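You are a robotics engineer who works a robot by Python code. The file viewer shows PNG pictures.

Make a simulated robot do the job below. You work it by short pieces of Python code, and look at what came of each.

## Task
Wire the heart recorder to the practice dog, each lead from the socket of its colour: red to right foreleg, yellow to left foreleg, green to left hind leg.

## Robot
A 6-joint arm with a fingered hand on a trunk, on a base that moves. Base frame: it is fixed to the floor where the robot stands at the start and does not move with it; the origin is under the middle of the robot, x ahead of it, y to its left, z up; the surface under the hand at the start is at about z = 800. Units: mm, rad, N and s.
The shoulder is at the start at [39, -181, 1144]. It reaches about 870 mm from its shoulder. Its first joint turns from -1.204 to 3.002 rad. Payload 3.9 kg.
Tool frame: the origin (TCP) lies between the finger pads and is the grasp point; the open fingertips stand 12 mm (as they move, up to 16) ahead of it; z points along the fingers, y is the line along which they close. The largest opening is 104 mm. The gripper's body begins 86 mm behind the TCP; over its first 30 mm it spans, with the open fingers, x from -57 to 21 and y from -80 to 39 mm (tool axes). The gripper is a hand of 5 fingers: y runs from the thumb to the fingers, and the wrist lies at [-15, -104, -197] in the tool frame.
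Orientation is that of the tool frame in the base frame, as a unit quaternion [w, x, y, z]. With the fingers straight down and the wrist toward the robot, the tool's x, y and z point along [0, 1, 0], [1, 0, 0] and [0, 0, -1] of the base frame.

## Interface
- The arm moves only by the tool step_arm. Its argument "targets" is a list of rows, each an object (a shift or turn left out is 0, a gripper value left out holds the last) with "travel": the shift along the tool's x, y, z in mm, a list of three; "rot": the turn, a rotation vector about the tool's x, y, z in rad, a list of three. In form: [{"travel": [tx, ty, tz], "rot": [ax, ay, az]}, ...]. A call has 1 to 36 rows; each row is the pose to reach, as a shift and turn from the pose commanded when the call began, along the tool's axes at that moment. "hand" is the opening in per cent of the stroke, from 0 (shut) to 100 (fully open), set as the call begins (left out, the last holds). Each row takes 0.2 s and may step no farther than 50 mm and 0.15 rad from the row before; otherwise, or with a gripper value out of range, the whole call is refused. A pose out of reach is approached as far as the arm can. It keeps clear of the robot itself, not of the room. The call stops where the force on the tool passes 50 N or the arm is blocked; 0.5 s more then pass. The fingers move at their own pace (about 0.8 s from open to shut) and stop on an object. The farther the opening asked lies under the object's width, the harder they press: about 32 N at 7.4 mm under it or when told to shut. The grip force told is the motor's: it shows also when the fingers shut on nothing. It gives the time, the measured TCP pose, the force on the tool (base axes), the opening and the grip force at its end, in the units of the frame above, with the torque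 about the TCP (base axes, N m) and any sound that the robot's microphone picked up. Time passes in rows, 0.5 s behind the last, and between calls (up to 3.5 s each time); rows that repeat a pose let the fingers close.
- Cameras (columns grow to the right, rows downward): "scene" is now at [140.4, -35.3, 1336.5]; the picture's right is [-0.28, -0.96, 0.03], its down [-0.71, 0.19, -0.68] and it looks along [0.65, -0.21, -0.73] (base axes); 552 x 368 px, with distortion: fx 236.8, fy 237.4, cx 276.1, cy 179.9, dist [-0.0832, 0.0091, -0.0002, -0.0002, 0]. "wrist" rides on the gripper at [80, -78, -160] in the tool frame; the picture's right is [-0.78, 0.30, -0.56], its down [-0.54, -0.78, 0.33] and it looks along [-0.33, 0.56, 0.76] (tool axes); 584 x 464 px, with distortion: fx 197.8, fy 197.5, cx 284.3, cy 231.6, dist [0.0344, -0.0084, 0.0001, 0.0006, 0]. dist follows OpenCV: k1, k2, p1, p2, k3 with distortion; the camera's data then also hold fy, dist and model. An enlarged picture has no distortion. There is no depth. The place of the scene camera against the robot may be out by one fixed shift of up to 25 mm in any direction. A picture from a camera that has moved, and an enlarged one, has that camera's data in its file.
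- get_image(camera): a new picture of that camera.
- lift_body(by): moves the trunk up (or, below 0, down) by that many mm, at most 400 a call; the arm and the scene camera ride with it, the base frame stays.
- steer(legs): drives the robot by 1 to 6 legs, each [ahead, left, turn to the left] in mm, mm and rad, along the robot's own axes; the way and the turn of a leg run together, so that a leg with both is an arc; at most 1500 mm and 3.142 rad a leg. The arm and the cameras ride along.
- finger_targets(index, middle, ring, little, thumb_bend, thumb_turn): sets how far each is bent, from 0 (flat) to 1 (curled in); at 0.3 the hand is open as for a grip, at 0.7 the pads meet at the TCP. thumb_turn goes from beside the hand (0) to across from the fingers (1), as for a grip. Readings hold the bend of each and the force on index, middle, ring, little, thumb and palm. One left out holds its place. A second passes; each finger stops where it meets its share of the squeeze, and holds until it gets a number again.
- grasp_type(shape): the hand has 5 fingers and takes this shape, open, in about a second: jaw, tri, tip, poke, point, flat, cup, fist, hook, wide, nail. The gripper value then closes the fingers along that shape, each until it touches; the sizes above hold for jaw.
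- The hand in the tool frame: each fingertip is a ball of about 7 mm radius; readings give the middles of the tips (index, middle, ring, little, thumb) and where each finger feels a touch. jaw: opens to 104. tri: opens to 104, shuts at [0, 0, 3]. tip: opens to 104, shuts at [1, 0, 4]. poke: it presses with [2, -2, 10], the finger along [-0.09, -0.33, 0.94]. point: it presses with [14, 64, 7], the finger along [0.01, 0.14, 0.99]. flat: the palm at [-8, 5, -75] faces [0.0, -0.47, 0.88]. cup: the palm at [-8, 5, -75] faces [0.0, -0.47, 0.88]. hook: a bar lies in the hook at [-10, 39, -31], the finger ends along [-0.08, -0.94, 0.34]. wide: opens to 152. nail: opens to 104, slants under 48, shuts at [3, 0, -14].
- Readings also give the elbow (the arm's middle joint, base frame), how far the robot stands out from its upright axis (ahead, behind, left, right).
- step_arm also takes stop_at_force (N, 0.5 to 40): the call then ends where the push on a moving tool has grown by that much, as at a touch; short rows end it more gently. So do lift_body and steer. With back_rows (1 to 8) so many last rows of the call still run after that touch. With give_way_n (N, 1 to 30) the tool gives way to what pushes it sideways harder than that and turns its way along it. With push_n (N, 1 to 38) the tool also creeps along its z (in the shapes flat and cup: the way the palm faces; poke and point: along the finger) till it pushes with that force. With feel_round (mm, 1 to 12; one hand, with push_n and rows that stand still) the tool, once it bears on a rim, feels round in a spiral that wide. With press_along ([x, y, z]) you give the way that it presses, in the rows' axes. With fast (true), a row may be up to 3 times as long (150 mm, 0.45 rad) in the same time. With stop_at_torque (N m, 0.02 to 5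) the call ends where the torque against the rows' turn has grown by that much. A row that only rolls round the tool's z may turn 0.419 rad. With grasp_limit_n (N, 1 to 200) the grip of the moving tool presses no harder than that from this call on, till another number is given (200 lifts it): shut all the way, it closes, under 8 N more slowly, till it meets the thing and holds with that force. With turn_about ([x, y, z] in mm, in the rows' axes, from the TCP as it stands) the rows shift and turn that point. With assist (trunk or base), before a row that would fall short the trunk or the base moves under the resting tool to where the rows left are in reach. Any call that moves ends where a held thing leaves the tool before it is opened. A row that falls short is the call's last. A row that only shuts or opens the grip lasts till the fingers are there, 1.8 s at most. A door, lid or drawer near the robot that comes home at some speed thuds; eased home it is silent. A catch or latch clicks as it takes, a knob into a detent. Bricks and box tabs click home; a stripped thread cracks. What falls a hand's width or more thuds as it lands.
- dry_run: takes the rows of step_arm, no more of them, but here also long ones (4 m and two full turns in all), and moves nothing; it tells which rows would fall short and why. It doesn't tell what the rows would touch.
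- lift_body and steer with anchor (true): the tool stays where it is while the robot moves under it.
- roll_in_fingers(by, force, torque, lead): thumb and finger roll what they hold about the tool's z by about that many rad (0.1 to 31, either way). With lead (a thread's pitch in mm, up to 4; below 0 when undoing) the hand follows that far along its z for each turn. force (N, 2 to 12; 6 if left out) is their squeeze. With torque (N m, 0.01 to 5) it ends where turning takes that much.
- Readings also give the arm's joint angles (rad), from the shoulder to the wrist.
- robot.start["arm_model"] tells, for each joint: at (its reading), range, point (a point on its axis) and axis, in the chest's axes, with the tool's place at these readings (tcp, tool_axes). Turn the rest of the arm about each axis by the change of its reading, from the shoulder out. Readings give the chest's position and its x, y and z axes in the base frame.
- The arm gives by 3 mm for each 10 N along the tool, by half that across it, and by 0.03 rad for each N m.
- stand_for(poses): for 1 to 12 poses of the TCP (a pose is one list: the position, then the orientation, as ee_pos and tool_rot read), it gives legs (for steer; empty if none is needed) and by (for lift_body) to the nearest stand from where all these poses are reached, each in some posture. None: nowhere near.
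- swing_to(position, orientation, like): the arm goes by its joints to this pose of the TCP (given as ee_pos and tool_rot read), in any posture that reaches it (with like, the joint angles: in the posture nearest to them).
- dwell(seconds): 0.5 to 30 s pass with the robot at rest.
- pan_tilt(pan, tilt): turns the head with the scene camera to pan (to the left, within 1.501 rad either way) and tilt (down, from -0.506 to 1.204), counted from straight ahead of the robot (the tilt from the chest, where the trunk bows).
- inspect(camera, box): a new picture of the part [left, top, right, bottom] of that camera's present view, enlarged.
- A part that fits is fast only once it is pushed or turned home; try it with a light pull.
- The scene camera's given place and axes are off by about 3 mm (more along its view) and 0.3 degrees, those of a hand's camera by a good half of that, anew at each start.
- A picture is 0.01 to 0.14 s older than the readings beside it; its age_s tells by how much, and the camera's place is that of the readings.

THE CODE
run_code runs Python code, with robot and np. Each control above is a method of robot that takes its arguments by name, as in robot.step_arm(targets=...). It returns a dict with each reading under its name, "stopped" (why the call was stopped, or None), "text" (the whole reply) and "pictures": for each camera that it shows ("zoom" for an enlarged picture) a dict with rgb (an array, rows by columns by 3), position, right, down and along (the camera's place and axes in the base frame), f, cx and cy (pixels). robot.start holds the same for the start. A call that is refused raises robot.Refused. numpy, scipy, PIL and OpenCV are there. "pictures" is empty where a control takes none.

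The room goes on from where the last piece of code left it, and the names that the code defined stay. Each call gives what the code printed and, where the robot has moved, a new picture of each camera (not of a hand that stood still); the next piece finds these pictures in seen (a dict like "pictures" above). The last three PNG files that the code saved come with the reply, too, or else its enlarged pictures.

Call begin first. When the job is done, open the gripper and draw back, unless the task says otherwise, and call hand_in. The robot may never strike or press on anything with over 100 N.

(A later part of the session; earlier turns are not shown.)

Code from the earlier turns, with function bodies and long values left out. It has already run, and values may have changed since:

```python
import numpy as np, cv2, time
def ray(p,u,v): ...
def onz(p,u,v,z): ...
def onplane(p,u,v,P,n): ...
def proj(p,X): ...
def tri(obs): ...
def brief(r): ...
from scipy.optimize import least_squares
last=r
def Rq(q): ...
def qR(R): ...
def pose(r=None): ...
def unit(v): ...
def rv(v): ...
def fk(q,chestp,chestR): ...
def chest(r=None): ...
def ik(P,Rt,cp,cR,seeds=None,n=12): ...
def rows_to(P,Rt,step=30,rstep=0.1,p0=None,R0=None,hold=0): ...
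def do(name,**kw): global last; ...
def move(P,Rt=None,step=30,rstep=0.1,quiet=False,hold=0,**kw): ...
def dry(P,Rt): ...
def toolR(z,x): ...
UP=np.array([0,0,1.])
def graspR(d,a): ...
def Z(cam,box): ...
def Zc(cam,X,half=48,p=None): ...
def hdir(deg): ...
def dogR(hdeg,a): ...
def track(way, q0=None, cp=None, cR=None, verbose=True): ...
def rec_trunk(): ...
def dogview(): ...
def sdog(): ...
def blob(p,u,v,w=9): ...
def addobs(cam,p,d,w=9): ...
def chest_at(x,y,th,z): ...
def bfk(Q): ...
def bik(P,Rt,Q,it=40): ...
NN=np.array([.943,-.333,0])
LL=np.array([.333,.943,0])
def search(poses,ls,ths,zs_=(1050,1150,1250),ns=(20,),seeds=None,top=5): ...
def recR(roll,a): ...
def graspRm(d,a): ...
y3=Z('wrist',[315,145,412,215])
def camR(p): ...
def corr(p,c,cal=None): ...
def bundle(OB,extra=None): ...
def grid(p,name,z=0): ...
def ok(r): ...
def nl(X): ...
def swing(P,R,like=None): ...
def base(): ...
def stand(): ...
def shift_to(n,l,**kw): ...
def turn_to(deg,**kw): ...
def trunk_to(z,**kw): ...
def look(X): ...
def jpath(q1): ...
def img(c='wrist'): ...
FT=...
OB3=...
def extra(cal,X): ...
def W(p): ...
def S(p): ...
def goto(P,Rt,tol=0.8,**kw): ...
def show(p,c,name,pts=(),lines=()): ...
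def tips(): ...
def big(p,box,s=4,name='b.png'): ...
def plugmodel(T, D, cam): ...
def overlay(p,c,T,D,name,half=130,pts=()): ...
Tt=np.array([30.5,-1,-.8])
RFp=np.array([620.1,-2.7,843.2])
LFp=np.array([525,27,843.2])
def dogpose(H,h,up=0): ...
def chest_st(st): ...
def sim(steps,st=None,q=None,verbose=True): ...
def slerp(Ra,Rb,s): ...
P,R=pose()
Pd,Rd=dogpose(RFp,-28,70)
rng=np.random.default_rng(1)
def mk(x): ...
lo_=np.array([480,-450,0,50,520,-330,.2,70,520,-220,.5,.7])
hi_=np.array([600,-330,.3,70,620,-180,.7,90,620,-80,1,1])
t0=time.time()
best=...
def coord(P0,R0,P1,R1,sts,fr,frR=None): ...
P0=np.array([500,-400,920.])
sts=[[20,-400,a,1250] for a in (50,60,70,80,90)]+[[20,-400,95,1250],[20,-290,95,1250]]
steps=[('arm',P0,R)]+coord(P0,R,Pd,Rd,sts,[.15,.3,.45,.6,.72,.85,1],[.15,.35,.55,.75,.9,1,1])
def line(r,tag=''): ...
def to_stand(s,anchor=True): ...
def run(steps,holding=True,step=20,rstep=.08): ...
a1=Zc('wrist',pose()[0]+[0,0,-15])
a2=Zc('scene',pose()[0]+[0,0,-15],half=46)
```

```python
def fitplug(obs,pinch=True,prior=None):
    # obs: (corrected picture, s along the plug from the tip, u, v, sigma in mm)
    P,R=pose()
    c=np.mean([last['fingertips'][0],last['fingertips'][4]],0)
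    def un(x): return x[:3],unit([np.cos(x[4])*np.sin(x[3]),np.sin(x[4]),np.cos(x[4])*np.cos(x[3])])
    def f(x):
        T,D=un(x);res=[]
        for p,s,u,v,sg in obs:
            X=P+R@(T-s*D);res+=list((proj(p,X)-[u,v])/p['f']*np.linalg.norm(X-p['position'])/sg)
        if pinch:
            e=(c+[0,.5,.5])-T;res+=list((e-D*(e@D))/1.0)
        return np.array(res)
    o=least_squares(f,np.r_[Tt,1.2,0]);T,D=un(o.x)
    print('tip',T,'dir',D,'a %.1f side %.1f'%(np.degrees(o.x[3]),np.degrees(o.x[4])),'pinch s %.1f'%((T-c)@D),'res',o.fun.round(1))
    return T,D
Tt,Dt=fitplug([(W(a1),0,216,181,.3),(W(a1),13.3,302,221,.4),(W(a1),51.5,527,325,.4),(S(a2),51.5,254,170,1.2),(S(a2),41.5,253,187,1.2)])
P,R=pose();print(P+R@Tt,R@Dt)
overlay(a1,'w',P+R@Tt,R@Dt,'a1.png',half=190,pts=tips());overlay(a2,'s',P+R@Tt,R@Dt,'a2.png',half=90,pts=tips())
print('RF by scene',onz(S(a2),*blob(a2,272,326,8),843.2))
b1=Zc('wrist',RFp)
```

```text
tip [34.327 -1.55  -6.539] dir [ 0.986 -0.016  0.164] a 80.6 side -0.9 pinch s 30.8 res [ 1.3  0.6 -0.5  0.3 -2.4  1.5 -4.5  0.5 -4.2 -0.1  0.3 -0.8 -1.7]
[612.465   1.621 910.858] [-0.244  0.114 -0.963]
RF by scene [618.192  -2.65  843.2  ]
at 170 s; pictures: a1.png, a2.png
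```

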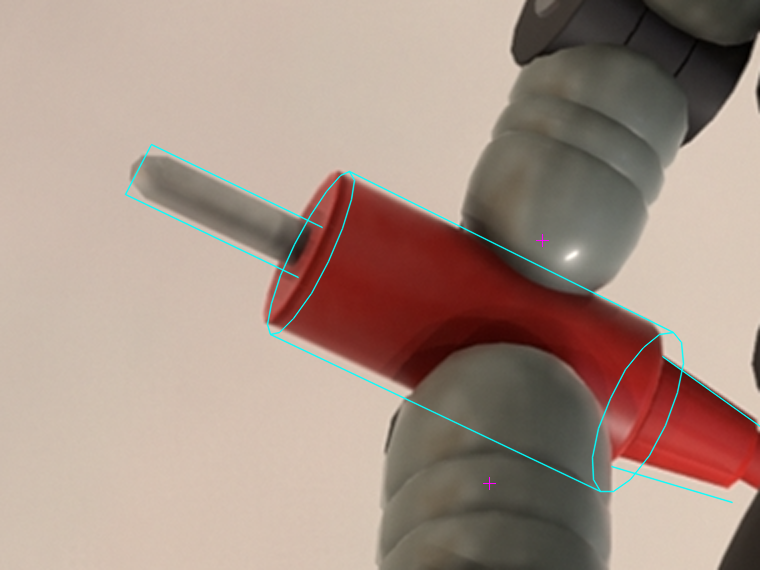

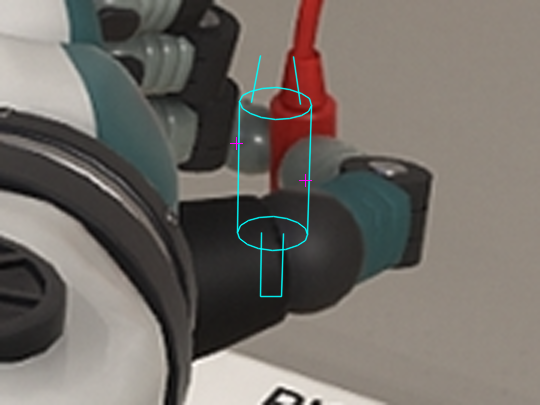

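```python
Tt,Dt=fitplug([(W(a1),0,216,181,.3),(W(a1),13.3,302,221,.6),(W(a1),51.5,527,325,.6)])
R=dogR(-28,62)
r=goto(RFp+[0,0,30]-R@Tt,R,step=8)
c1=Zc('wrist',RFp+[0,0,18],half=55);c2=Zc('scene',RFp+[0,0,25],half=46)
P,R=pose()
show(b1,'w','b1.png',[RFp]);show(c1,'w','c1.png',[RFp,P+R@Tt]);show(c2,'s','c2.png',[RFp,P+R@Tt]+tips())
```

```text
tip [34.935 -1.999 -7.342] dir [ 0.98  -0.018  0.198] a 78.6 side -1.0 pinch s 31.3 res [ 0.2  0.2 -0.5 -0.2 -0.1  0.2 -0.1 -0.5  0.3]
stop None | t 172.2 pos [641.8, -13.1, 900.7] q [0.502, 0.207, 0.831, -0.124] F [-0.4, -0.4, 0.0] T [0.0, 0.02, 0.0] open 3.9 grip 14.6
   joints [0.14, 0.606, 0.0, 1.41, -0.545, -1.044, 0.103] base [-81.7, -282.8, 1.32] trunk [-355.0, 102.0] ff [12.2, 0.0, 0.0, 0.1, 12.1, 0.0]
   >> touch: [[4.9, 4.0, -11.2], -, -, -, [3.7, -6.9, -9.5]]
   >> joints allow a turn about the tool's z of: [1.745, -1.92]
at 172 s; pictures: scene, wrist, b1.png, c1.png, c2.png
```

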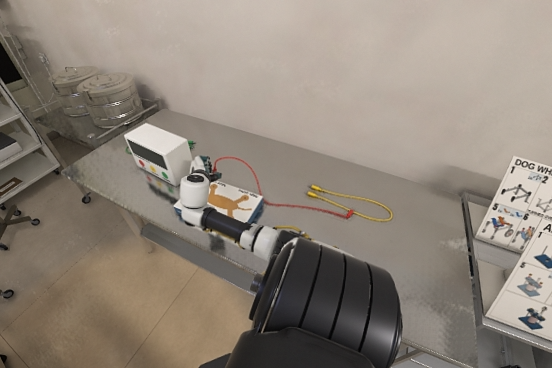

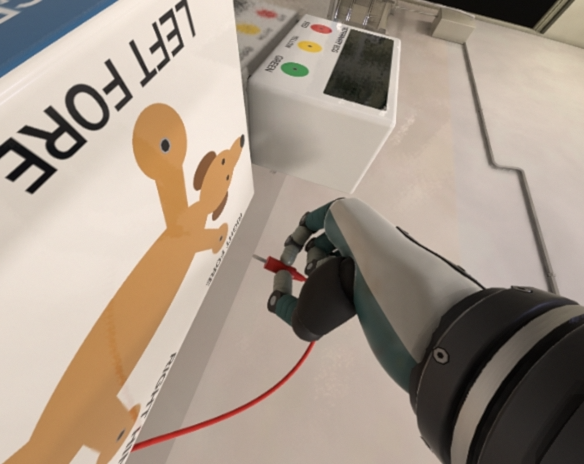

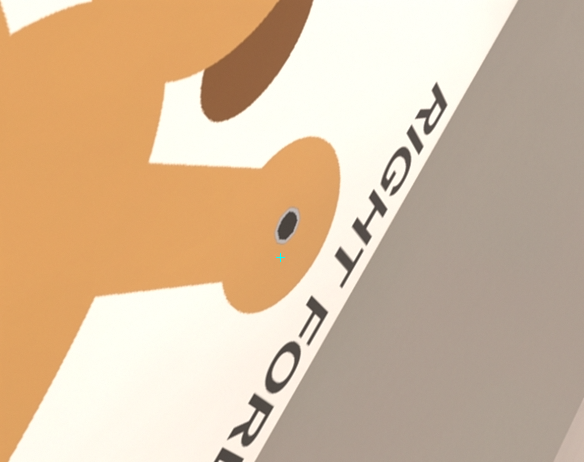

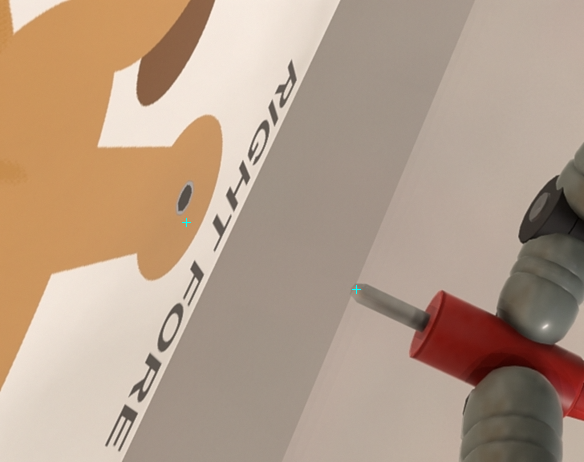

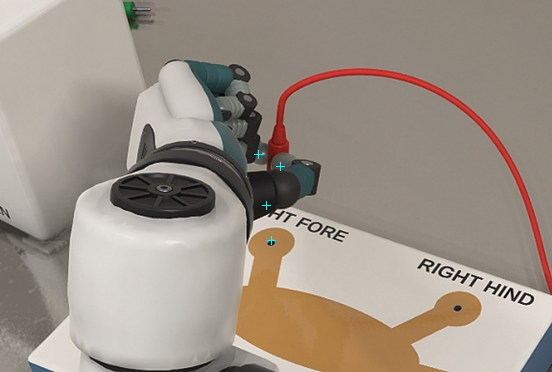

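```python
hb=blob(b1,288,225,14);hc=blob(c1,185,198,14);print(hb,hc)
print(tri([(W(b1),*hb),(W(c1),*hc)]),tri([(b1,*hb),(c1,*hc)]))
for z in (841,843.2,845): print(z,onz(W(b1),*hb,z),onz(W(c1),*hc,z),'raw',onz(b1,*hb,z),onz(c1,*hc,z))
lf=Zc('wrist',LFp,half=60)
full=seen['wrist']
print(onz(W(full),*blob(full,165,146,7),843.2),onz(full,*blob(full,165,146,7),843.2))
print(S(c2)['position'],c2['position'])
for X in [(271,243),(458,308)]: print(onz(S(c2),*blob(c2,*X,8),843.2),onz(c2,*blob(c2,*X,8),843.2))
```

```text
(np.float64(286.9151137112084), np.float64(225.3791794196273)) (np.float64(184.2927274474013), np.float64(197.66232747302018))
(array([627.407,   1.153, 838.861]), [0.47, 0.47]) (array([623.649,  -2.638, 841.25 ]), [0.44, 0.44])
841 [622.881   1.882 841.   ] [621.522   0.859 841.   ] raw [623.931  -2.225 841.   ] [624.659  -3.102 841.   ]
843.2 [618.456   2.151 843.2  ] [615.144   1.032 843.2  ] raw [619.558  -1.935 843.2  ] [618.381  -2.902 843.2  ]
845 [614.835   2.372 845.   ] [609.926   1.174 845.   ] raw [615.981  -1.698 845.   ] [613.244  -2.738 845.   ]
[520.196  30.338 843.2  ] [520.707  27.953 843.2  ]
[  42.755 -272.451 1458.419] [  28.4 -266.9 1448.3]
[618.062  -3.021 843.2  ] [596.428  -0.155 843.2  ]
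[ 579.543 -126.634  843.2  ] [ 558.322 -122.085  843.2  ]
at 172 s; pictures: 222_zoom.png
```

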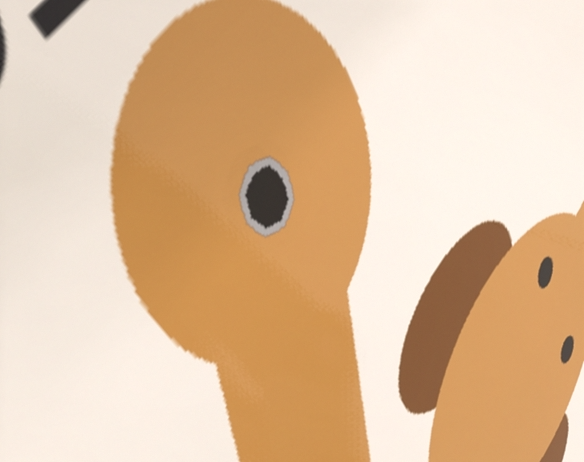

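```python
OB4=OB3+[('w',b1,'RF',*hb),('w',c1,'RF',*hc),('w',lf,'LF',267,196),('s',c2,'RF',*blob(c2,271,243,8)),('s',c2,'RH',*blob(c2,458,308,8)),('s',a2,'RF',*blob(a2,272,326,8))]
def bundle2(OB,FT,zs={},sft=.7,verbose=True):
    names=sorted(set(o[2] for o in OB));key=lambda p:tuple(np.round(p['position'],1))
    vk=sorted(set(key(o[1]) for o in OB));nv=len(vk)
    X0=[tri([(p,u,v) for c,p,n,u,v in OB if n==k])[0] for k in names];sc=np.array([1,1,1,.001,.001,.001])
    def un(x): return {'w':x[:6]*sc,'s':x[6:12]*sc,'sb':x[12:15]},dict(zip(vk,x[15:15+3*nv].reshape(-1,3))),dict(zip(names,x[15+3*nv:].reshape(-1,3)))
    def f(x):
        cal,V,X=un(x);res=[]
        for c,p,n,u,v in OB:
            q=corr(p,c,cal);q['position']=q['position']+V[key(p)];res+=list((proj(q,X[n])-[u,v])/p['f']*np.linalg.norm(X[n]-q['position'])/.4)
        for c,p,Y,u,v in FT:
            q=corr(p,c,cal);res+=list((proj(q,Y)-[u,v])/p['f']*np.linalg.norm(Y-q['position'])/(sft if c=='w' else 1.2))
        for k,z in zs.items(): res.append((X[k][2]-z)/1.)
        res+=list(x[:15]/[2,2,2,3,3,3,2,2,3,5,5,5,15,15,15])+list(x[15:15+3*nv]/.8)
        return np.array(res)
    o=least_squares(f,np.r_[np.zeros(15+3*nv),np.ravel(X0)]);cal,V,X=un(o.x)
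    print('chi2 %.1f n %d'%((o.fun**2).sum(),len(o.fun)-len(o.x)),{k:v*(1 if k=='sb' else 1/sc) for k,v in cal.items()})
    if verbose:
        print({k:X[k].round(1) for k in names});print([v.round(1).tolist() for v in V.values()])
    return cal,X
zs={k:806.3 for k in ['tip1','rt1','rt2']}
cal1,X1=bundle2(OB4,FT,zs)
cal2,X2=bundle2(OB4,[],zs)
```

```text
chi2 31.7 n 91 {'w': array([-0.755, -2.72 ,  1.757,  1.256,  1.391,  1.923]), 's': array([ 0.057,  0.337, -0.556,  0.91 ,  2.312, -0.534]), 'sb': array([ 9.844, -3.198, 11.708])}
{'LF': array([522.8,  30.3, 842.6]), 'LH': array([483.7, -94.3, 842.9]), 'RF': array([618.4,   0.2, 842.7]), 'RH': array([ 579.3, -124.2,  842.9]), 'end1': array([ 687.8, -399.7,  806.9]), 'end2': array([ 651.1, -384.4,  807. ]), 're1': array([ 537.5, -554.8,  807.2]), 're2': array([ 498.7, -546.6,  806.7]), 'rt1': array([ 547.9, -504.5,  805.9]), 'rt2': array([ 508.6, -496.1,  805.7]), 'tip1': array([ 707. , -351.5,  806.6]), 'tip2': array([ 669.9, -336.4,  806.4])}
[[-0.1, -0.1, 0.0], [-0.1, 0.0, -0.1], [-0.1, -0.2, -0.2], [0.3, 0.4, 0.3], [-0.2, 0.2, -0.0], [0.1, -0.6, 0.1], [-0.3, 0.0, -0.5], [0.6, 0.4, 0.5], [0.1, -0.1, -0.0], [-0.2, -0.8, -0.2], [0.9, -0.1, 0.3], [-1.4, 0.6, 0.0], [-0.4, -0.2, 0.2], [1.0, -0.0, -0.0], [-0.4, -0.4, -0.4], [0.0, 1.0, 0.4]]
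chi2 20.4 n 85 {'w': array([-0.445, -0.948, -0.277,  0.518,  1.654,  1.822]), 's': array([ 0.163,  0.109, -0.146,  0.954,  1.642,  0.609]), 'sb': array([ 7.504, -4.371, 11.141])}
{'LF': array([519.8,  29. , 844. ]), 'LH': array([480.9, -95.1, 844.1]), 'RF': array([615.2,  -1.1, 844. ]), 'RH': array([ 576.3, -125. ,  844. ]), 'end1': array([ 685. , -400. ,  807.2]), 'end2': array([ 648.3, -384.7,  807.3]), 're1': array([ 535. , -555.5,  807. ]), 're2': array([ 496.1, -547.2,  806.7]), 'rt1': array([ 545.2, -505.1,  806. ]), 'rt2': array([ 505.9, -496.7,  805.9]), 'tip1': array([ 704.2, -351.9,  806.8]), 'tip2': array([ 667. , -336.7,  806.8])}
[[-0.1, -0.2, -0.0], [0.1, 0.1, 0.1], [0.0, -0.2, -0.0], [0.1, 0.0, 0.1], [-0.0, 0.1, -0.0], [-0.1, -0.3, -0.0], [-0.1, 0.2, -0.0], [0.6, 0.4, 0.4], [0.1, -0.2, -0.0], [-0.3, -0.4, -0.5], [0.5, 0.5, 0.2], [-1.3, 0.4, 0.3], [-0.4, -0.3, 0.0], [1.0, -0.2, -0.0], [-0.2, -0.7, -0.7], [0.1, 0.8, 0.3]]
at 172 s; pictures: none, as the robot has not moved
```

```python
CAL=cal1;RFp,LFp,LHp=X1['RF'],X1['LF'],X1['LH']
Tt,Dt=fitplug([(W(a1),0,216,181,.3),(W(a1),13.3,302,221,.6),(W(a1),51.5,527,325,.6)]) if False else (Tt,Dt)
PB=[232,232,329,309]
e1=Z('wrist',PB)
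```

```text
at 172 s; pictures: 223_zoom.png
```

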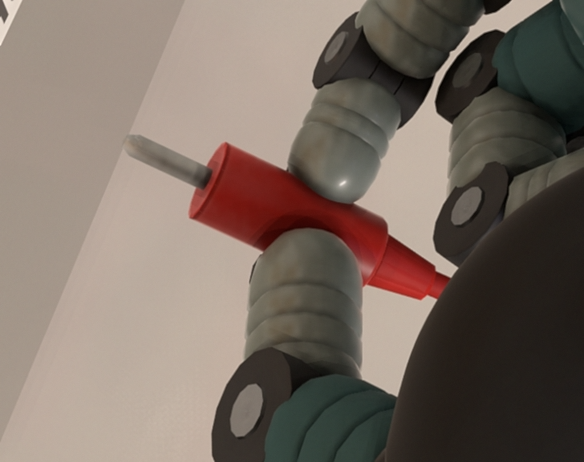

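```python
q=W(y3);pp=[onz(q,u,v,806.5) for u,v in [(91,235),(154.5,242.5),(284,257.5),(333.5,265)]];print([np.linalg.norm(a-pp[0]).round(1) for a in pp])
o,u1=ray(q,160,213);o,u2=ray(q,149,272);print('dia',np.arccos(u1@u2)*np.linalg.norm(pp[1]-o))
big(y3,[80,195,350,300],4,'b0.png');big(e1,[110,120,290,260],5,'b1.png')
```

```text
[np.float64(0.0), np.float64(14.0), np.float64(41.6), np.float64(51.8)]
dia 12.834709334438408
at 172 s; pictures: b0.png, b1.png
```

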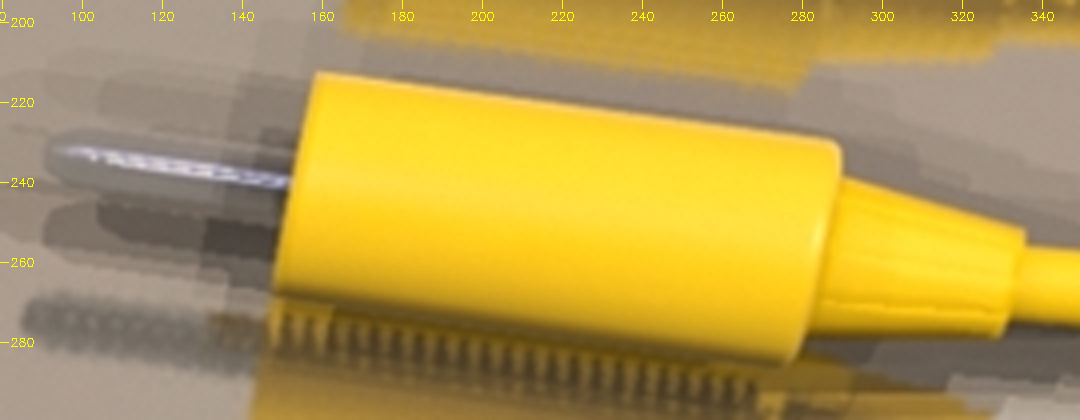

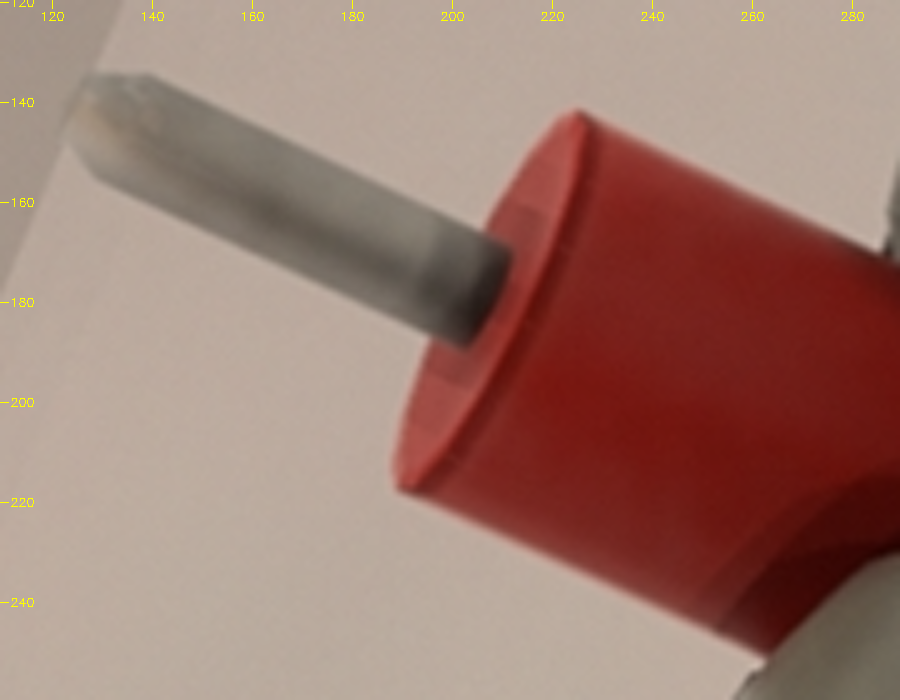

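```python
def fitplug(obs,face=None):
    P,R=pose();c=np.mean([last['fingertips'][0],last['fingertips'][4]],0)
    def un(x): return x[:3],unit([np.cos(x[4])*np.sin(x[3]),np.sin(x[4]),np.cos(x[4])*np.cos(x[3])])
    def f(x):
        T,D=un(x);res=[]
        for p,s,u,v,sg in obs:
            X=P+R@(T-s*D);res+=list((proj(p,X)-[u,v])/p['f']*np.linalg.norm(X-p['position'])/sg)
        e=(c+[0,.5,0])-T;res+=list((e-D*(e@D))/1.0)
        if face is not None: res.append((-(R@D)@unit(P+R@(T-14*D)-obs[0][0]['position'])-face)/.04)
        return np.array(res)
    o=least_squares(f,np.r_[Tt,1.2,0]);T,D=un(o.x)
    print('tip',T,'dir',D,'a %.1f side %.1f'%(np.degrees(o.x[3]),np.degrees(o.x[4])),'pinch s %.1f'%((T-c)@D),'face %.2f'%(-(R@D)@unit(P+R@(T-14*D)-obs[0][0]['position'])),'res',o.fun.round(1))
    return T,D
Tt,Dt=fitplug([(W(e1),0,124.5,141.5,.2),(W(e1),14,207,179.5,.2),(W(e1),52,429,282,.3)],face=.225)
print('hole in this view',onz(W(c1),*hc,RFp[2]),RFp)
R=dogR(-28,62)
r=move(RFp+[0,0,12]-R@Tt,R,step=6)
r=move(RFp+[0,0,4]-R@Tt,R,step=3)
e1=Z('wrist',[222,220,319,297]);c2=Zc('scene',RFp+[0,0,15],half=46)
P,R=pose();print(P+R@Tt)
show(e1,'w','c1.png',[RFp,P+R@Tt]);show(c2,'s','c2.png',[RFp,P+R@Tt,P+R@(Tt-52*Dt)]+tips())
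```

```text
tip [35.498 -3.616 -7.852] dir [ 0.986 -0.035  0.163] a 80.6 side -2.0 pinch s 31.8 face 0.22 res [-1.4 -0.7  1.6  0.7 -0.2 -0.2  0.1  0.6 -0.7 -0.2]
hole in this view [616.918   0.072 842.664] [618.402   0.176 842.664]
stop None | t 173.3 pos [641.1, -6.9, 882.8] q [0.498, 0.205, 0.833, -0.126] F [-0.6, 0.8, 0.3] T [-0.03, 0.0, -0.02] open 3.9 grip 15.0
   joints [0.162, 0.571, 0.0, 1.342, -0.583, -1.0, 0.122] base [-81.7, -282.8, 1.32] trunk [-355.0, 102.0] ff [12.4, 0.1, 0.0, 0.0, 12.2, 0.0]
   >> touch: [[4.7, 4.1, -10.4], -, -, -, [3.1, -6.9, -9.9]]
   >> joints allow a turn about the tool's z of: [1.571, -1.92]
stop None | t 174.1 pos [641.7, -8.5, 874.0] q [0.501, 0.207, 0.831, -0.125] F [-0.8, 0.0, -0.3] T [0.0, 0.0, 0.03] open 3.9 grip 14.0
   joints [0.161, 0.562, 0.0, 1.314, -0.613, -0.977, 0.148] base [-81.7, -282.8, 1.32] trunk [-355.0, 102.0] ff [12.2, 0.2, 0.0, 0.0, 12.1, 0.1]
   >> touch: [[5.1, 4.1, -11.0], -, -, -, [2.1, -7.1, -10.3]]
   >> joints allow a turn about the tool's z of: [1.571, -1.92]
[619.235  -0.667 846.272]
at 175 s; pictures: scene, wrist, c1.png, c2.png
```

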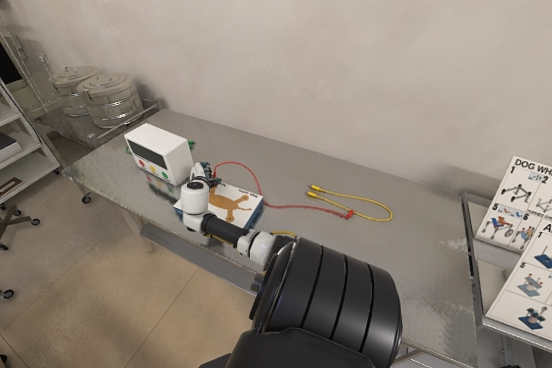

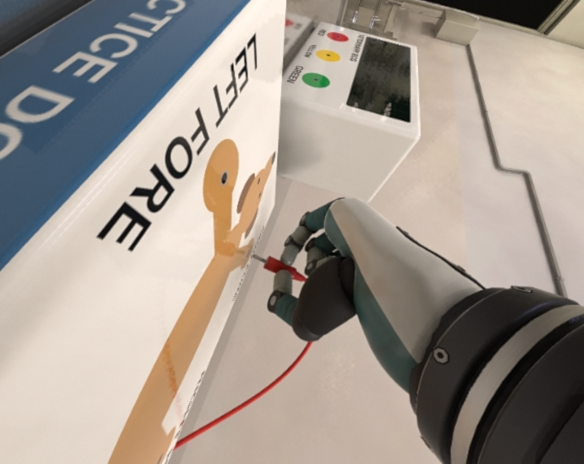

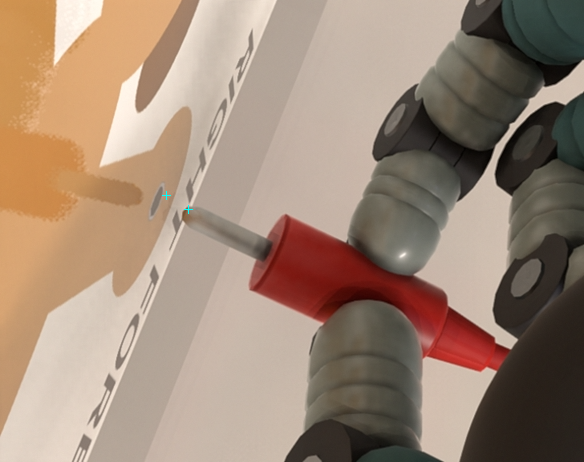

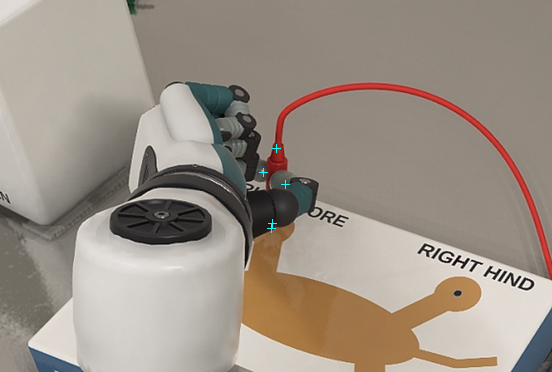

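```python
big(e1,[110,160,230,250],8,'b1.png')
```

```text
at 175 s; pictures: b1.png
```

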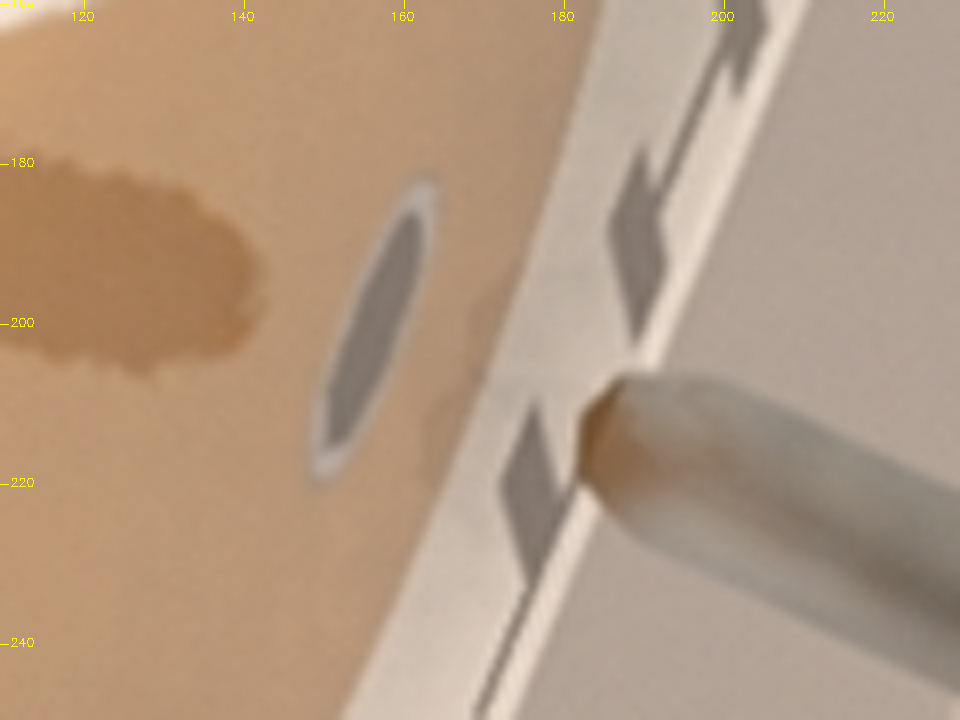

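```python
def rel(dW,step=1.0,hold=2,rotW=None,about=None,quiet=False,**kw):
    P,R=pose();t=R.T@np.array(dW,float);w=np.zeros(3) if rotW is None else R.T@np.array(rotW,float)
    n=int(max(1,np.ceil(np.linalg.norm(t)/step),np.ceil(np.linalg.norm(w)/.03)))
    rows=[{'travel':(t*k/n).tolist(),'rot':(w*k/n).tolist()} for k in range(1,n+1)];rows+=[rows[-1]]*hold
    if about is not None: kw['turn_about']=[float(v) for v in about]
    r=do('step_arm',targets=rows[:36],**kw)
    if not quiet: brief(r)
    return r
v=RFp-W(e1)['position'];v[2]=0;v=unit(v);print(v)
r=rel(-3.5*v+[0,0,-2],hold=1)
e1=Z('wrist',[222,220,319,297]);big(e1,[120,160,240,250],8,'b1.png')
```

```text
[ 0.999 -0.052  0.   ]
stop None | t 175.9 pos [638.8, -8.1, 871.3] q [0.502, 0.207, 0.83, -0.125] F [0.1, -0.7, -0.4] T [0.0, 0.03, 0.02] open 3.9 grip 14.6
   joints [0.157, 0.553, 0.0, 1.316, -0.625, -0.979, 0.155] base [-81.7, -282.8, 1.32] trunk [-355.0, 102.0] ff [12.4, 0.0, 0.0, 0.0, 12.1, 0.0]
   >> touch: [[4.5, 4.1, -10.7], -, -, -, [2.7, -7.1, -10.5]]
   >> joints allow a turn about the tool's z of: [1.571, -1.92]
at 176 s; pictures: scene, wrist, b1.png
```

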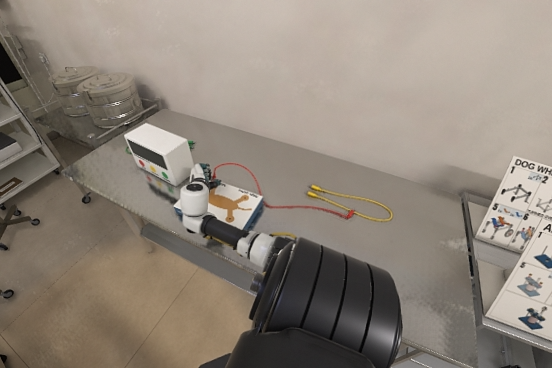

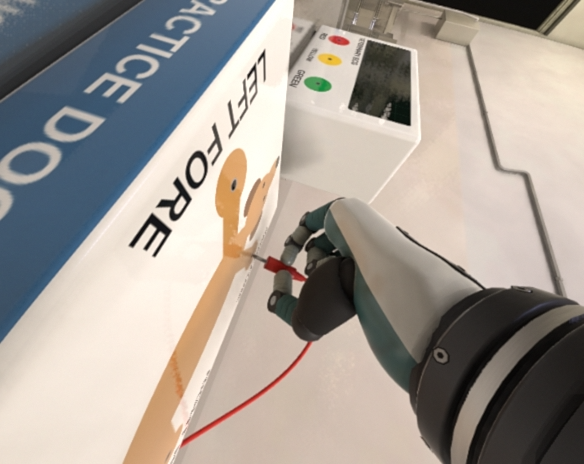

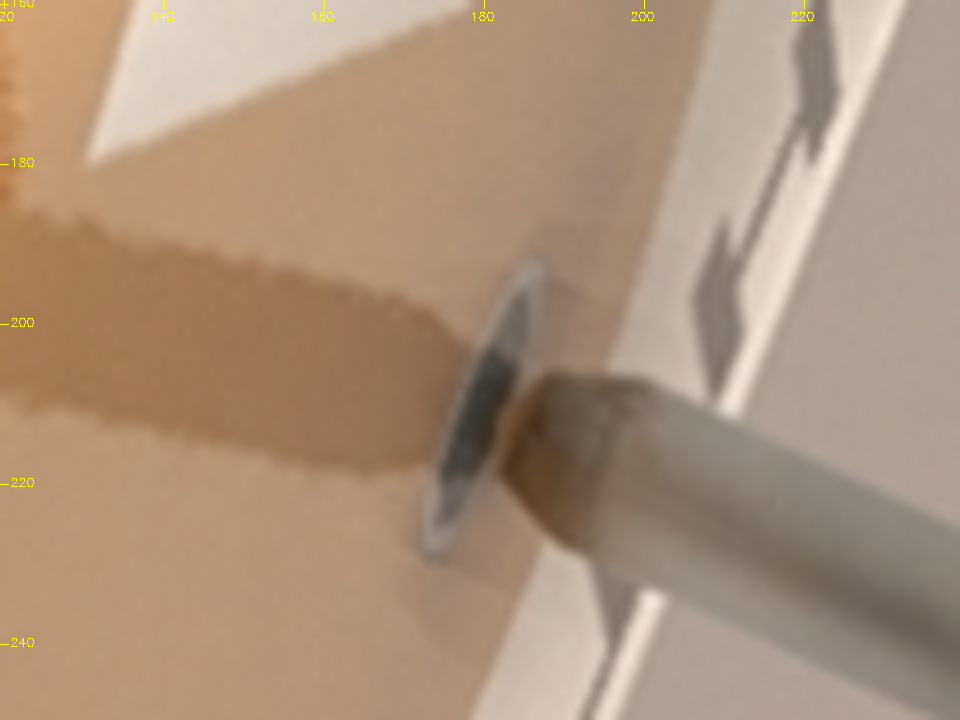

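```python
r=rel(-1.5*v,hold=1,quiet=True)
r=rel([0,0,-3.5],step=.5,hold=3)
e1=Z('wrist',[222,220,319,297]);big(e1,[140,160,300,280],6,'b1.png')
```

```text
stop None | t 178.7 pos [636.6, -7.2, 869.1] q [0.501, 0.207, 0.831, -0.124] F [0.0, 0.0, 1.5] T [0.0, 0.01, 0.0] open 3.9 grip 14.8
   joints [0.155, 0.548, 0.0, 1.314, -0.634, -0.976, 0.161] base [-81.7, -282.8, 1.32] trunk [-355.0, 102.0] ff [12.5, 0.1, 0.0, 0.0, 12.1, 0.0]
   >> mean force: [-0.01, 0.24, 1.58]
   >> touch: [[4.8, 3.3, -11.0], -, -, -, [2.1, -7.8, -10.4]]
   >> joints allow a turn about the tool's z of: [1.571, -1.92]
at 179 s; pictures: scene, wrist, b1.png
```

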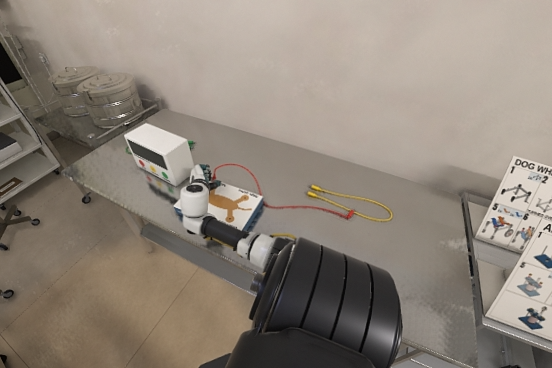

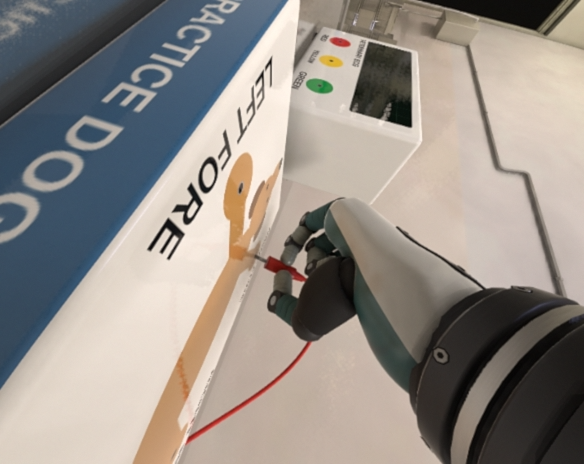

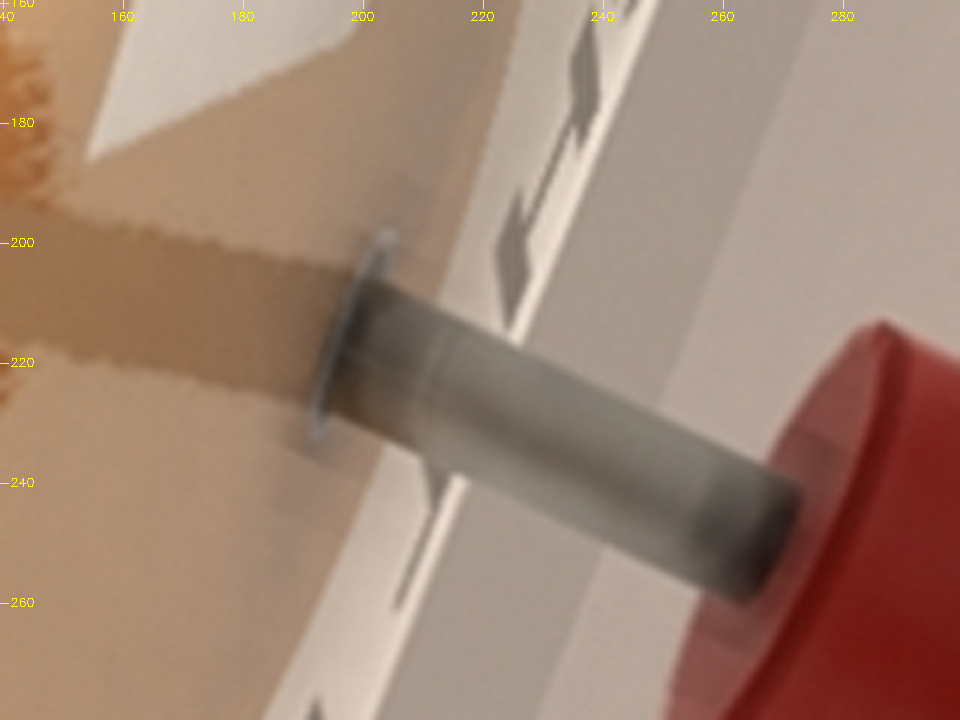

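```python
P,R=pose();Dw=R@Dt;sh=29.5*(UP+Dw);print(Dw,sh);sh[2]-=1.0
r=rel(sh*.5,step=.6,hold=3)
e0=Z('wrist',[222,220,319,297])
r=rel(sh*.5,step=.6,hold=3)
e1=Z('wrist',[222,220,319,297]);c2=Zc('scene',RFp+[0,0,15],half=46)
```

```text
[-0.296  0.118 -0.948] [-8.719  3.496  1.536]
stop None | t 181.2 pos [631.1, -5.1, 869.8] q [0.501, 0.206, 0.831, -0.125] F [-0.9, -2.5, 0.8] T [-0.07, 0.05, 0.02] open 2.4 grip 32.1
   joints [0.155, 0.539, 0.0, 1.321, -0.637, -0.984, 0.152] base [-81.7, -282.8, 1.32] trunk [-355.0, 102.0] ff [27.2, 0.1, 0.1, 0.0, 28.6, 0.1]
   >> mean force: [-0.43, -2.73, 2.5]
   >> touch: [[2.0, 4.0, -8.7], -, -, -, [3.6, -7.1, -10.9]]
   >> joints allow a turn about the tool's z of: [1.571, -1.92]
stop None | t 183.6 pos [628.2, -3.7, 869.4] q [0.501, 0.207, 0.831, -0.125] F [0.9, -0.1, 1.1] T [0.0, -0.03, 0.02] open 3.5 grip 14.6
   joints [0.157, 0.529, 0.0, 1.328, -0.648, -0.991, 0.152] base [-81.7, -282.8, 1.32] trunk [-355.0, 102.0] ff [12.9, 0.0, 0.0, 0.1, 13.2, 0.0]
   >> mean force: [1.32, -0.49, 0.61]
   >> touch: [[2.8, 4.0, -9.2], -, -, -, [3.1, -7.2, -10.9]]
   >> joints allow a turn about the tool's z of: [1.571, -1.92]
at 184 s; pictures: scene, wrist, 238_zoom.png, 240_zoom.png, 242_zoom.png
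```

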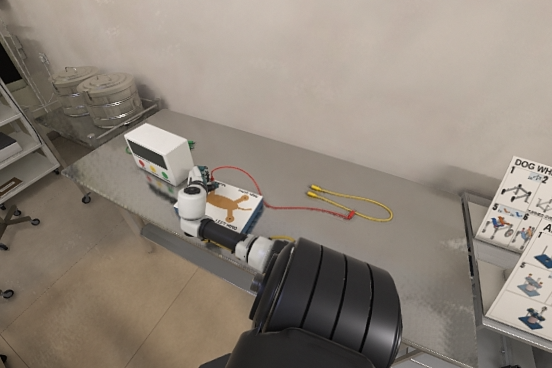

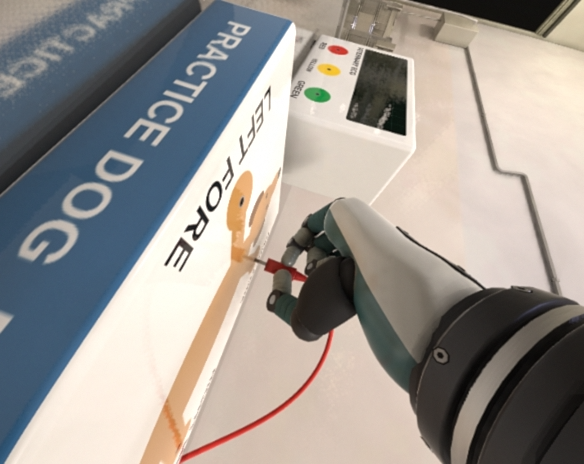

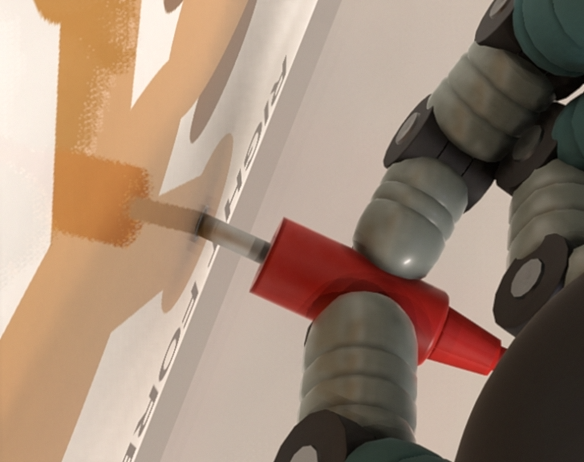

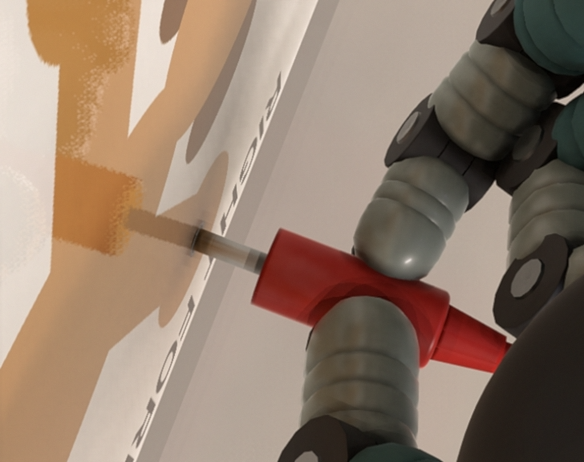

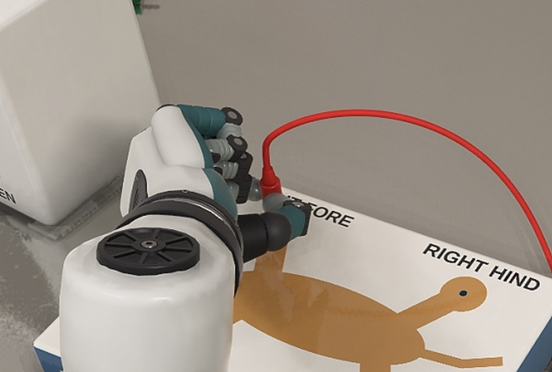

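```python
r=rel([0,0,-5],step=.5,hold=3,stop_at_force=15)
e0=Z('wrist',[222,220,319,297])
if ok(r):
    r=rel([0,0,-5],step=.5,hold=3,stop_at_force=15)
    e1=Z('wrist',[222,220,319,297])
```

```text
stop None | t 186.7 pos [628.5, -3.5, 866.2] q [0.502, 0.207, 0.831, -0.124] F [1.7, 0.1, 4.2] T [0.07, 0.01, -0.04] open 2.3 grip 32.6
   joints [0.155, 0.527, 0.0, 1.318, -0.656, -0.983, 0.164] base [-81.7, -282.8, 1.32] trunk [-355.0, 102.0] ff [27.7, 0.1, 0.0, 0.1, 26.6, 0.1]
   >> mean force: [0.95, 0.88, 3.65]
   >> touch: [[1.4, 3.9, -7.7], -, -, -, [2.3, -7.4, -9.0]]
   >> joints allow a turn about the tool's z of: [1.571, -1.92]
stop None | t 189.7 pos [627.2, -2.9, 862.5] q [0.503, 0.207, 0.83, -0.123] F [1.4, 0.9, 6.1] T [0.04, 0.02, 0.0] open 2.3 grip 31.9
   joints [0.159, 0.52, 0.0, 1.302, -0.668, -0.97, 0.175] base [-81.7, -282.8, 1.32] trunk [-355.0, 102.0] ff [28.2, 0.0, 0.0, 0.1, 27.1, 0.0]
   >> mean force: [1.46, 0.74, 7.02]
   >> touch: [[1.2, 4.4, -7.8], -, -, -, [1.9, -7.4, -9.0]]
   >> joints allow a turn about the tool's z of: [1.396, -1.92]
at 190 s; pictures: scene, wrist, 245_zoom.png, 247_zoom.png
```

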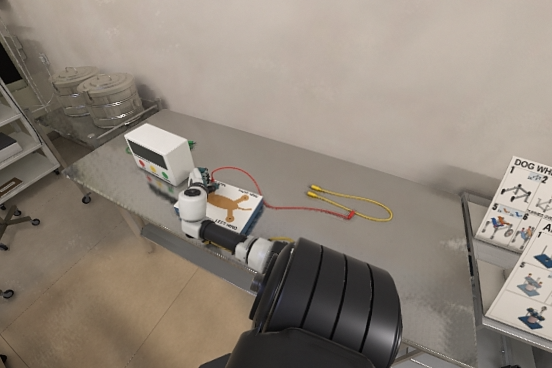

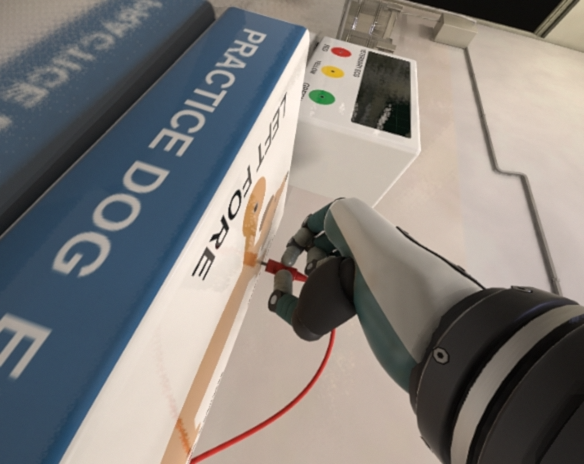

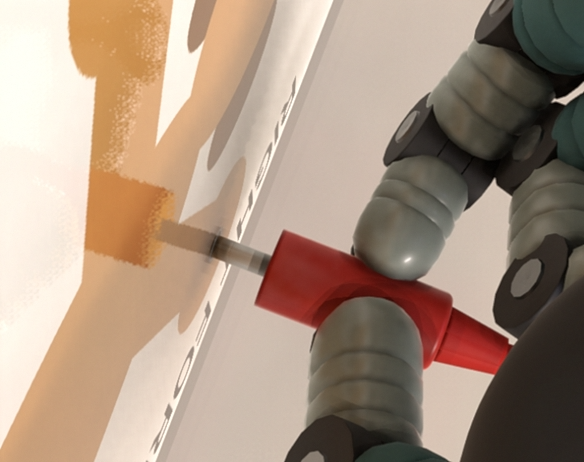

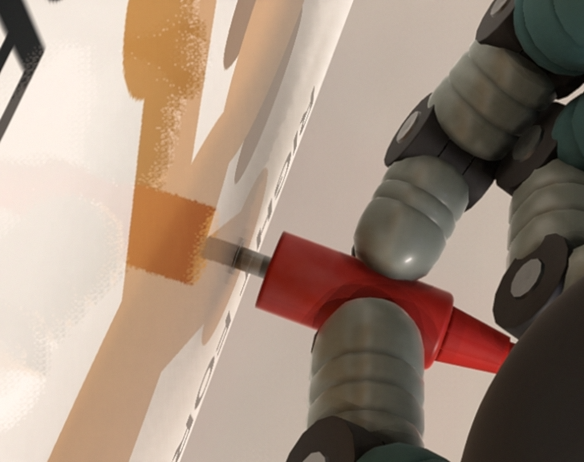

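```python
r=rel([0.4,0.2,-4],step=.5,hold=3,stop_at_force=12)
e0=Z('wrist',[222,220,319,297])
if ok(r):
    r=rel([0,0,-3],step=.5,hold=3,stop_at_force=10)
    e1=Z('wrist',[222,220,319,297])
```

```text
stop None | t 192.3 pos [627.8, -2.9, 861.7] q [0.504, 0.207, 0.83, -0.122] F [0.3, 0.0, 9.3] T [0.03, 0.04, -0.02] open 2.4 grip 32.0
   joints [0.161, 0.517, 0.0, 1.292, -0.675, -0.962, 0.182] base [-81.7, -282.8, 1.32] trunk [-355.0, 102.0] ff [29.4, 0.0, 0.0, 0.0, 28.7, 0.1]
   >> mean force: [0.3, 0.3, 9.89]
   >> touch: [[-0.2, 4.2, -8.5], -, -, -, [2.4, -7.6, -9.7]]
   >> joints allow a turn about the tool's z of: [1.396, -1.92]
stop None | t 194.3 pos [626.3, -3.1, 856.8] q [0.502, 0.207, 0.83, -0.122] F [0.7, -0.1, 8.3] T [0.02, 0.07, -0.01] open 2.5 grip 32.0
   joints [0.164, 0.511, 0.0, 1.276, -0.686, -0.953, 0.19] base [-81.7, -282.8, 1.32] trunk [-355.0, 102.0] ff [31.0, 0.1, 0.0, 0.1, 29.7, 0.1]
   >> mean force: [-0.28, -0.02, 8.15]
   >> touch: [[1.0, 4.2, -8.0], -, -, -, [0.2, -7.0, -9.5]]
   >> joints allow a turn about the tool's z of: [1.396, -1.92]
   >> heard: snap
at 194 s; pictures: scene, wrist, 250_zoom.png, 252_zoom.png
```

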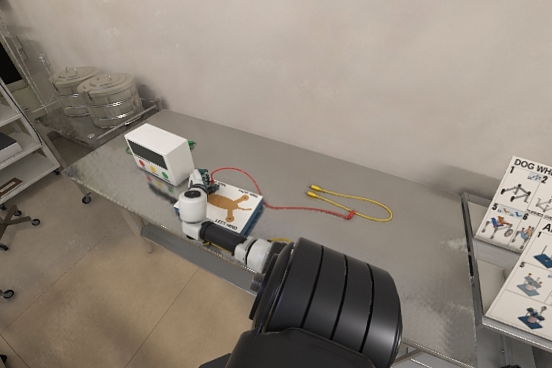

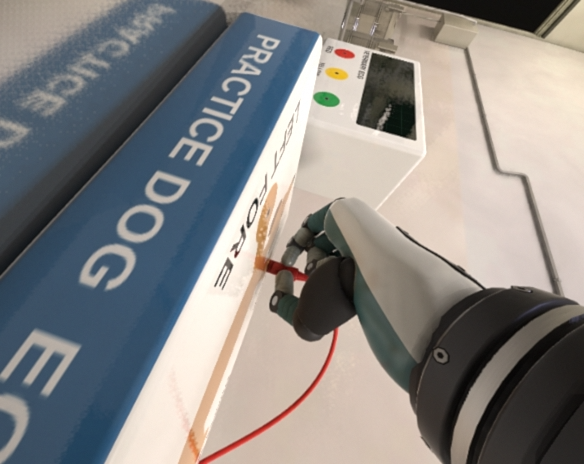

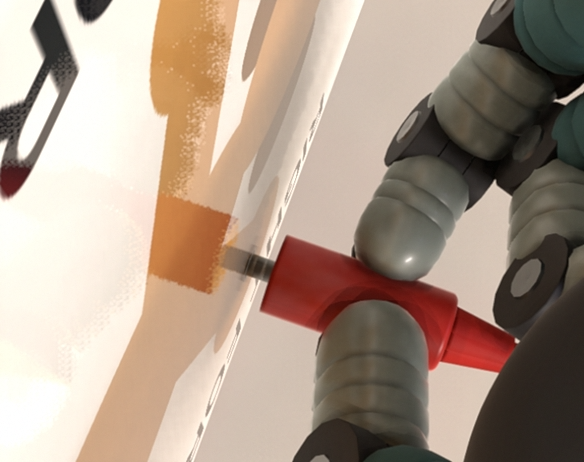

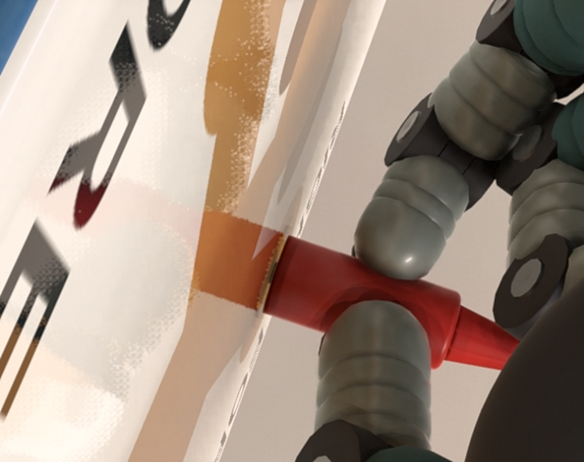

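```python
r=rel([0,0,-1.5],step=.5,hold=3,stop_at_force=8)
e0=Z('wrist',[222,220,319,297])
r=rel([0,0,3.5],step=.7,hold=3)
r=rel([0,0,1.2],step=.4,hold=3)
e1=Z('wrist',[222,220,319,297])
```

```text
stop None | t 195.7 pos [626.2, -3.1, 856.4] q [0.504, 0.208, 0.829, -0.122] F [-0.1, 0.0, 9.7] T [0.03, 0.03, 0.01] open 2.7 grip 32.0
   joints [0.164, 0.511, 0.0, 1.274, -0.689, -0.951, 0.194] base [-81.7, -282.8, 1.32] trunk [-355.0, 102.0] ff [31.1, 0.0, 0.0, 0.1, 29.7, 0.1]
   >> mean force: [-0.24, 0.16, 9.02]
   >> touch: [[0.4, 3.6, -7.7], -, -, -, [0.6, -7.1, -10.2]]
   >> joints allow a turn about the tool's z of: [1.396, -1.92]
stop None | t 197.6 pos [626.2, -3.1, 856.4] q [0.501, 0.207, 0.831, -0.123] F [-1.2, 0.6, 3.5] T [0.02, 0.03, 0.0] open 2.7 grip 32.1
   joints [0.162, 0.513, 0.0, 1.279, -0.682, -0.956, 0.187] base [-81.7, -282.8, 1.32] trunk [-355.0, 102.0] ff [30.2, 0.0, 0.1, 0.0, 30.5, 0.0]
   >> mean force: [-1.62, 0.32, 4.72]
   >> touch: [[1.0, 4.0, -8.8], -, -, -, [0.9, -7.3, -10.2]]
   >> joints allow a turn about the tool's z of: [1.396, -1.92]
stop None | t 199.1 pos [626.2, -3.2, 856.5] q [0.501, 0.207, 0.831, -0.123] F [-1.1, 0.8, 2.9] T [0.02, 0.05, 0.03] open 2.6 grip 32.4
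   joints [0.162, 0.513, 0.0, 1.281, -0.679, -0.958, 0.185] base [-81.7, -282.8, 1.32] trunk [-355.0, 102.0] ff [30.0, 0.0, 0.0, 0.0, 30.0, 0.0]
   >> mean force: [-1.52, 0.55, 2.84]
   >> touch: [[1.0, 4.0, -7.7], -, -, -, [1.4, -6.6, -10.2]]
   >> joints allow a turn about the tool's z of: [1.396, -1.92]
at 199 s; pictures: scene, wrist, 255_zoom.png, 258_zoom.png
```

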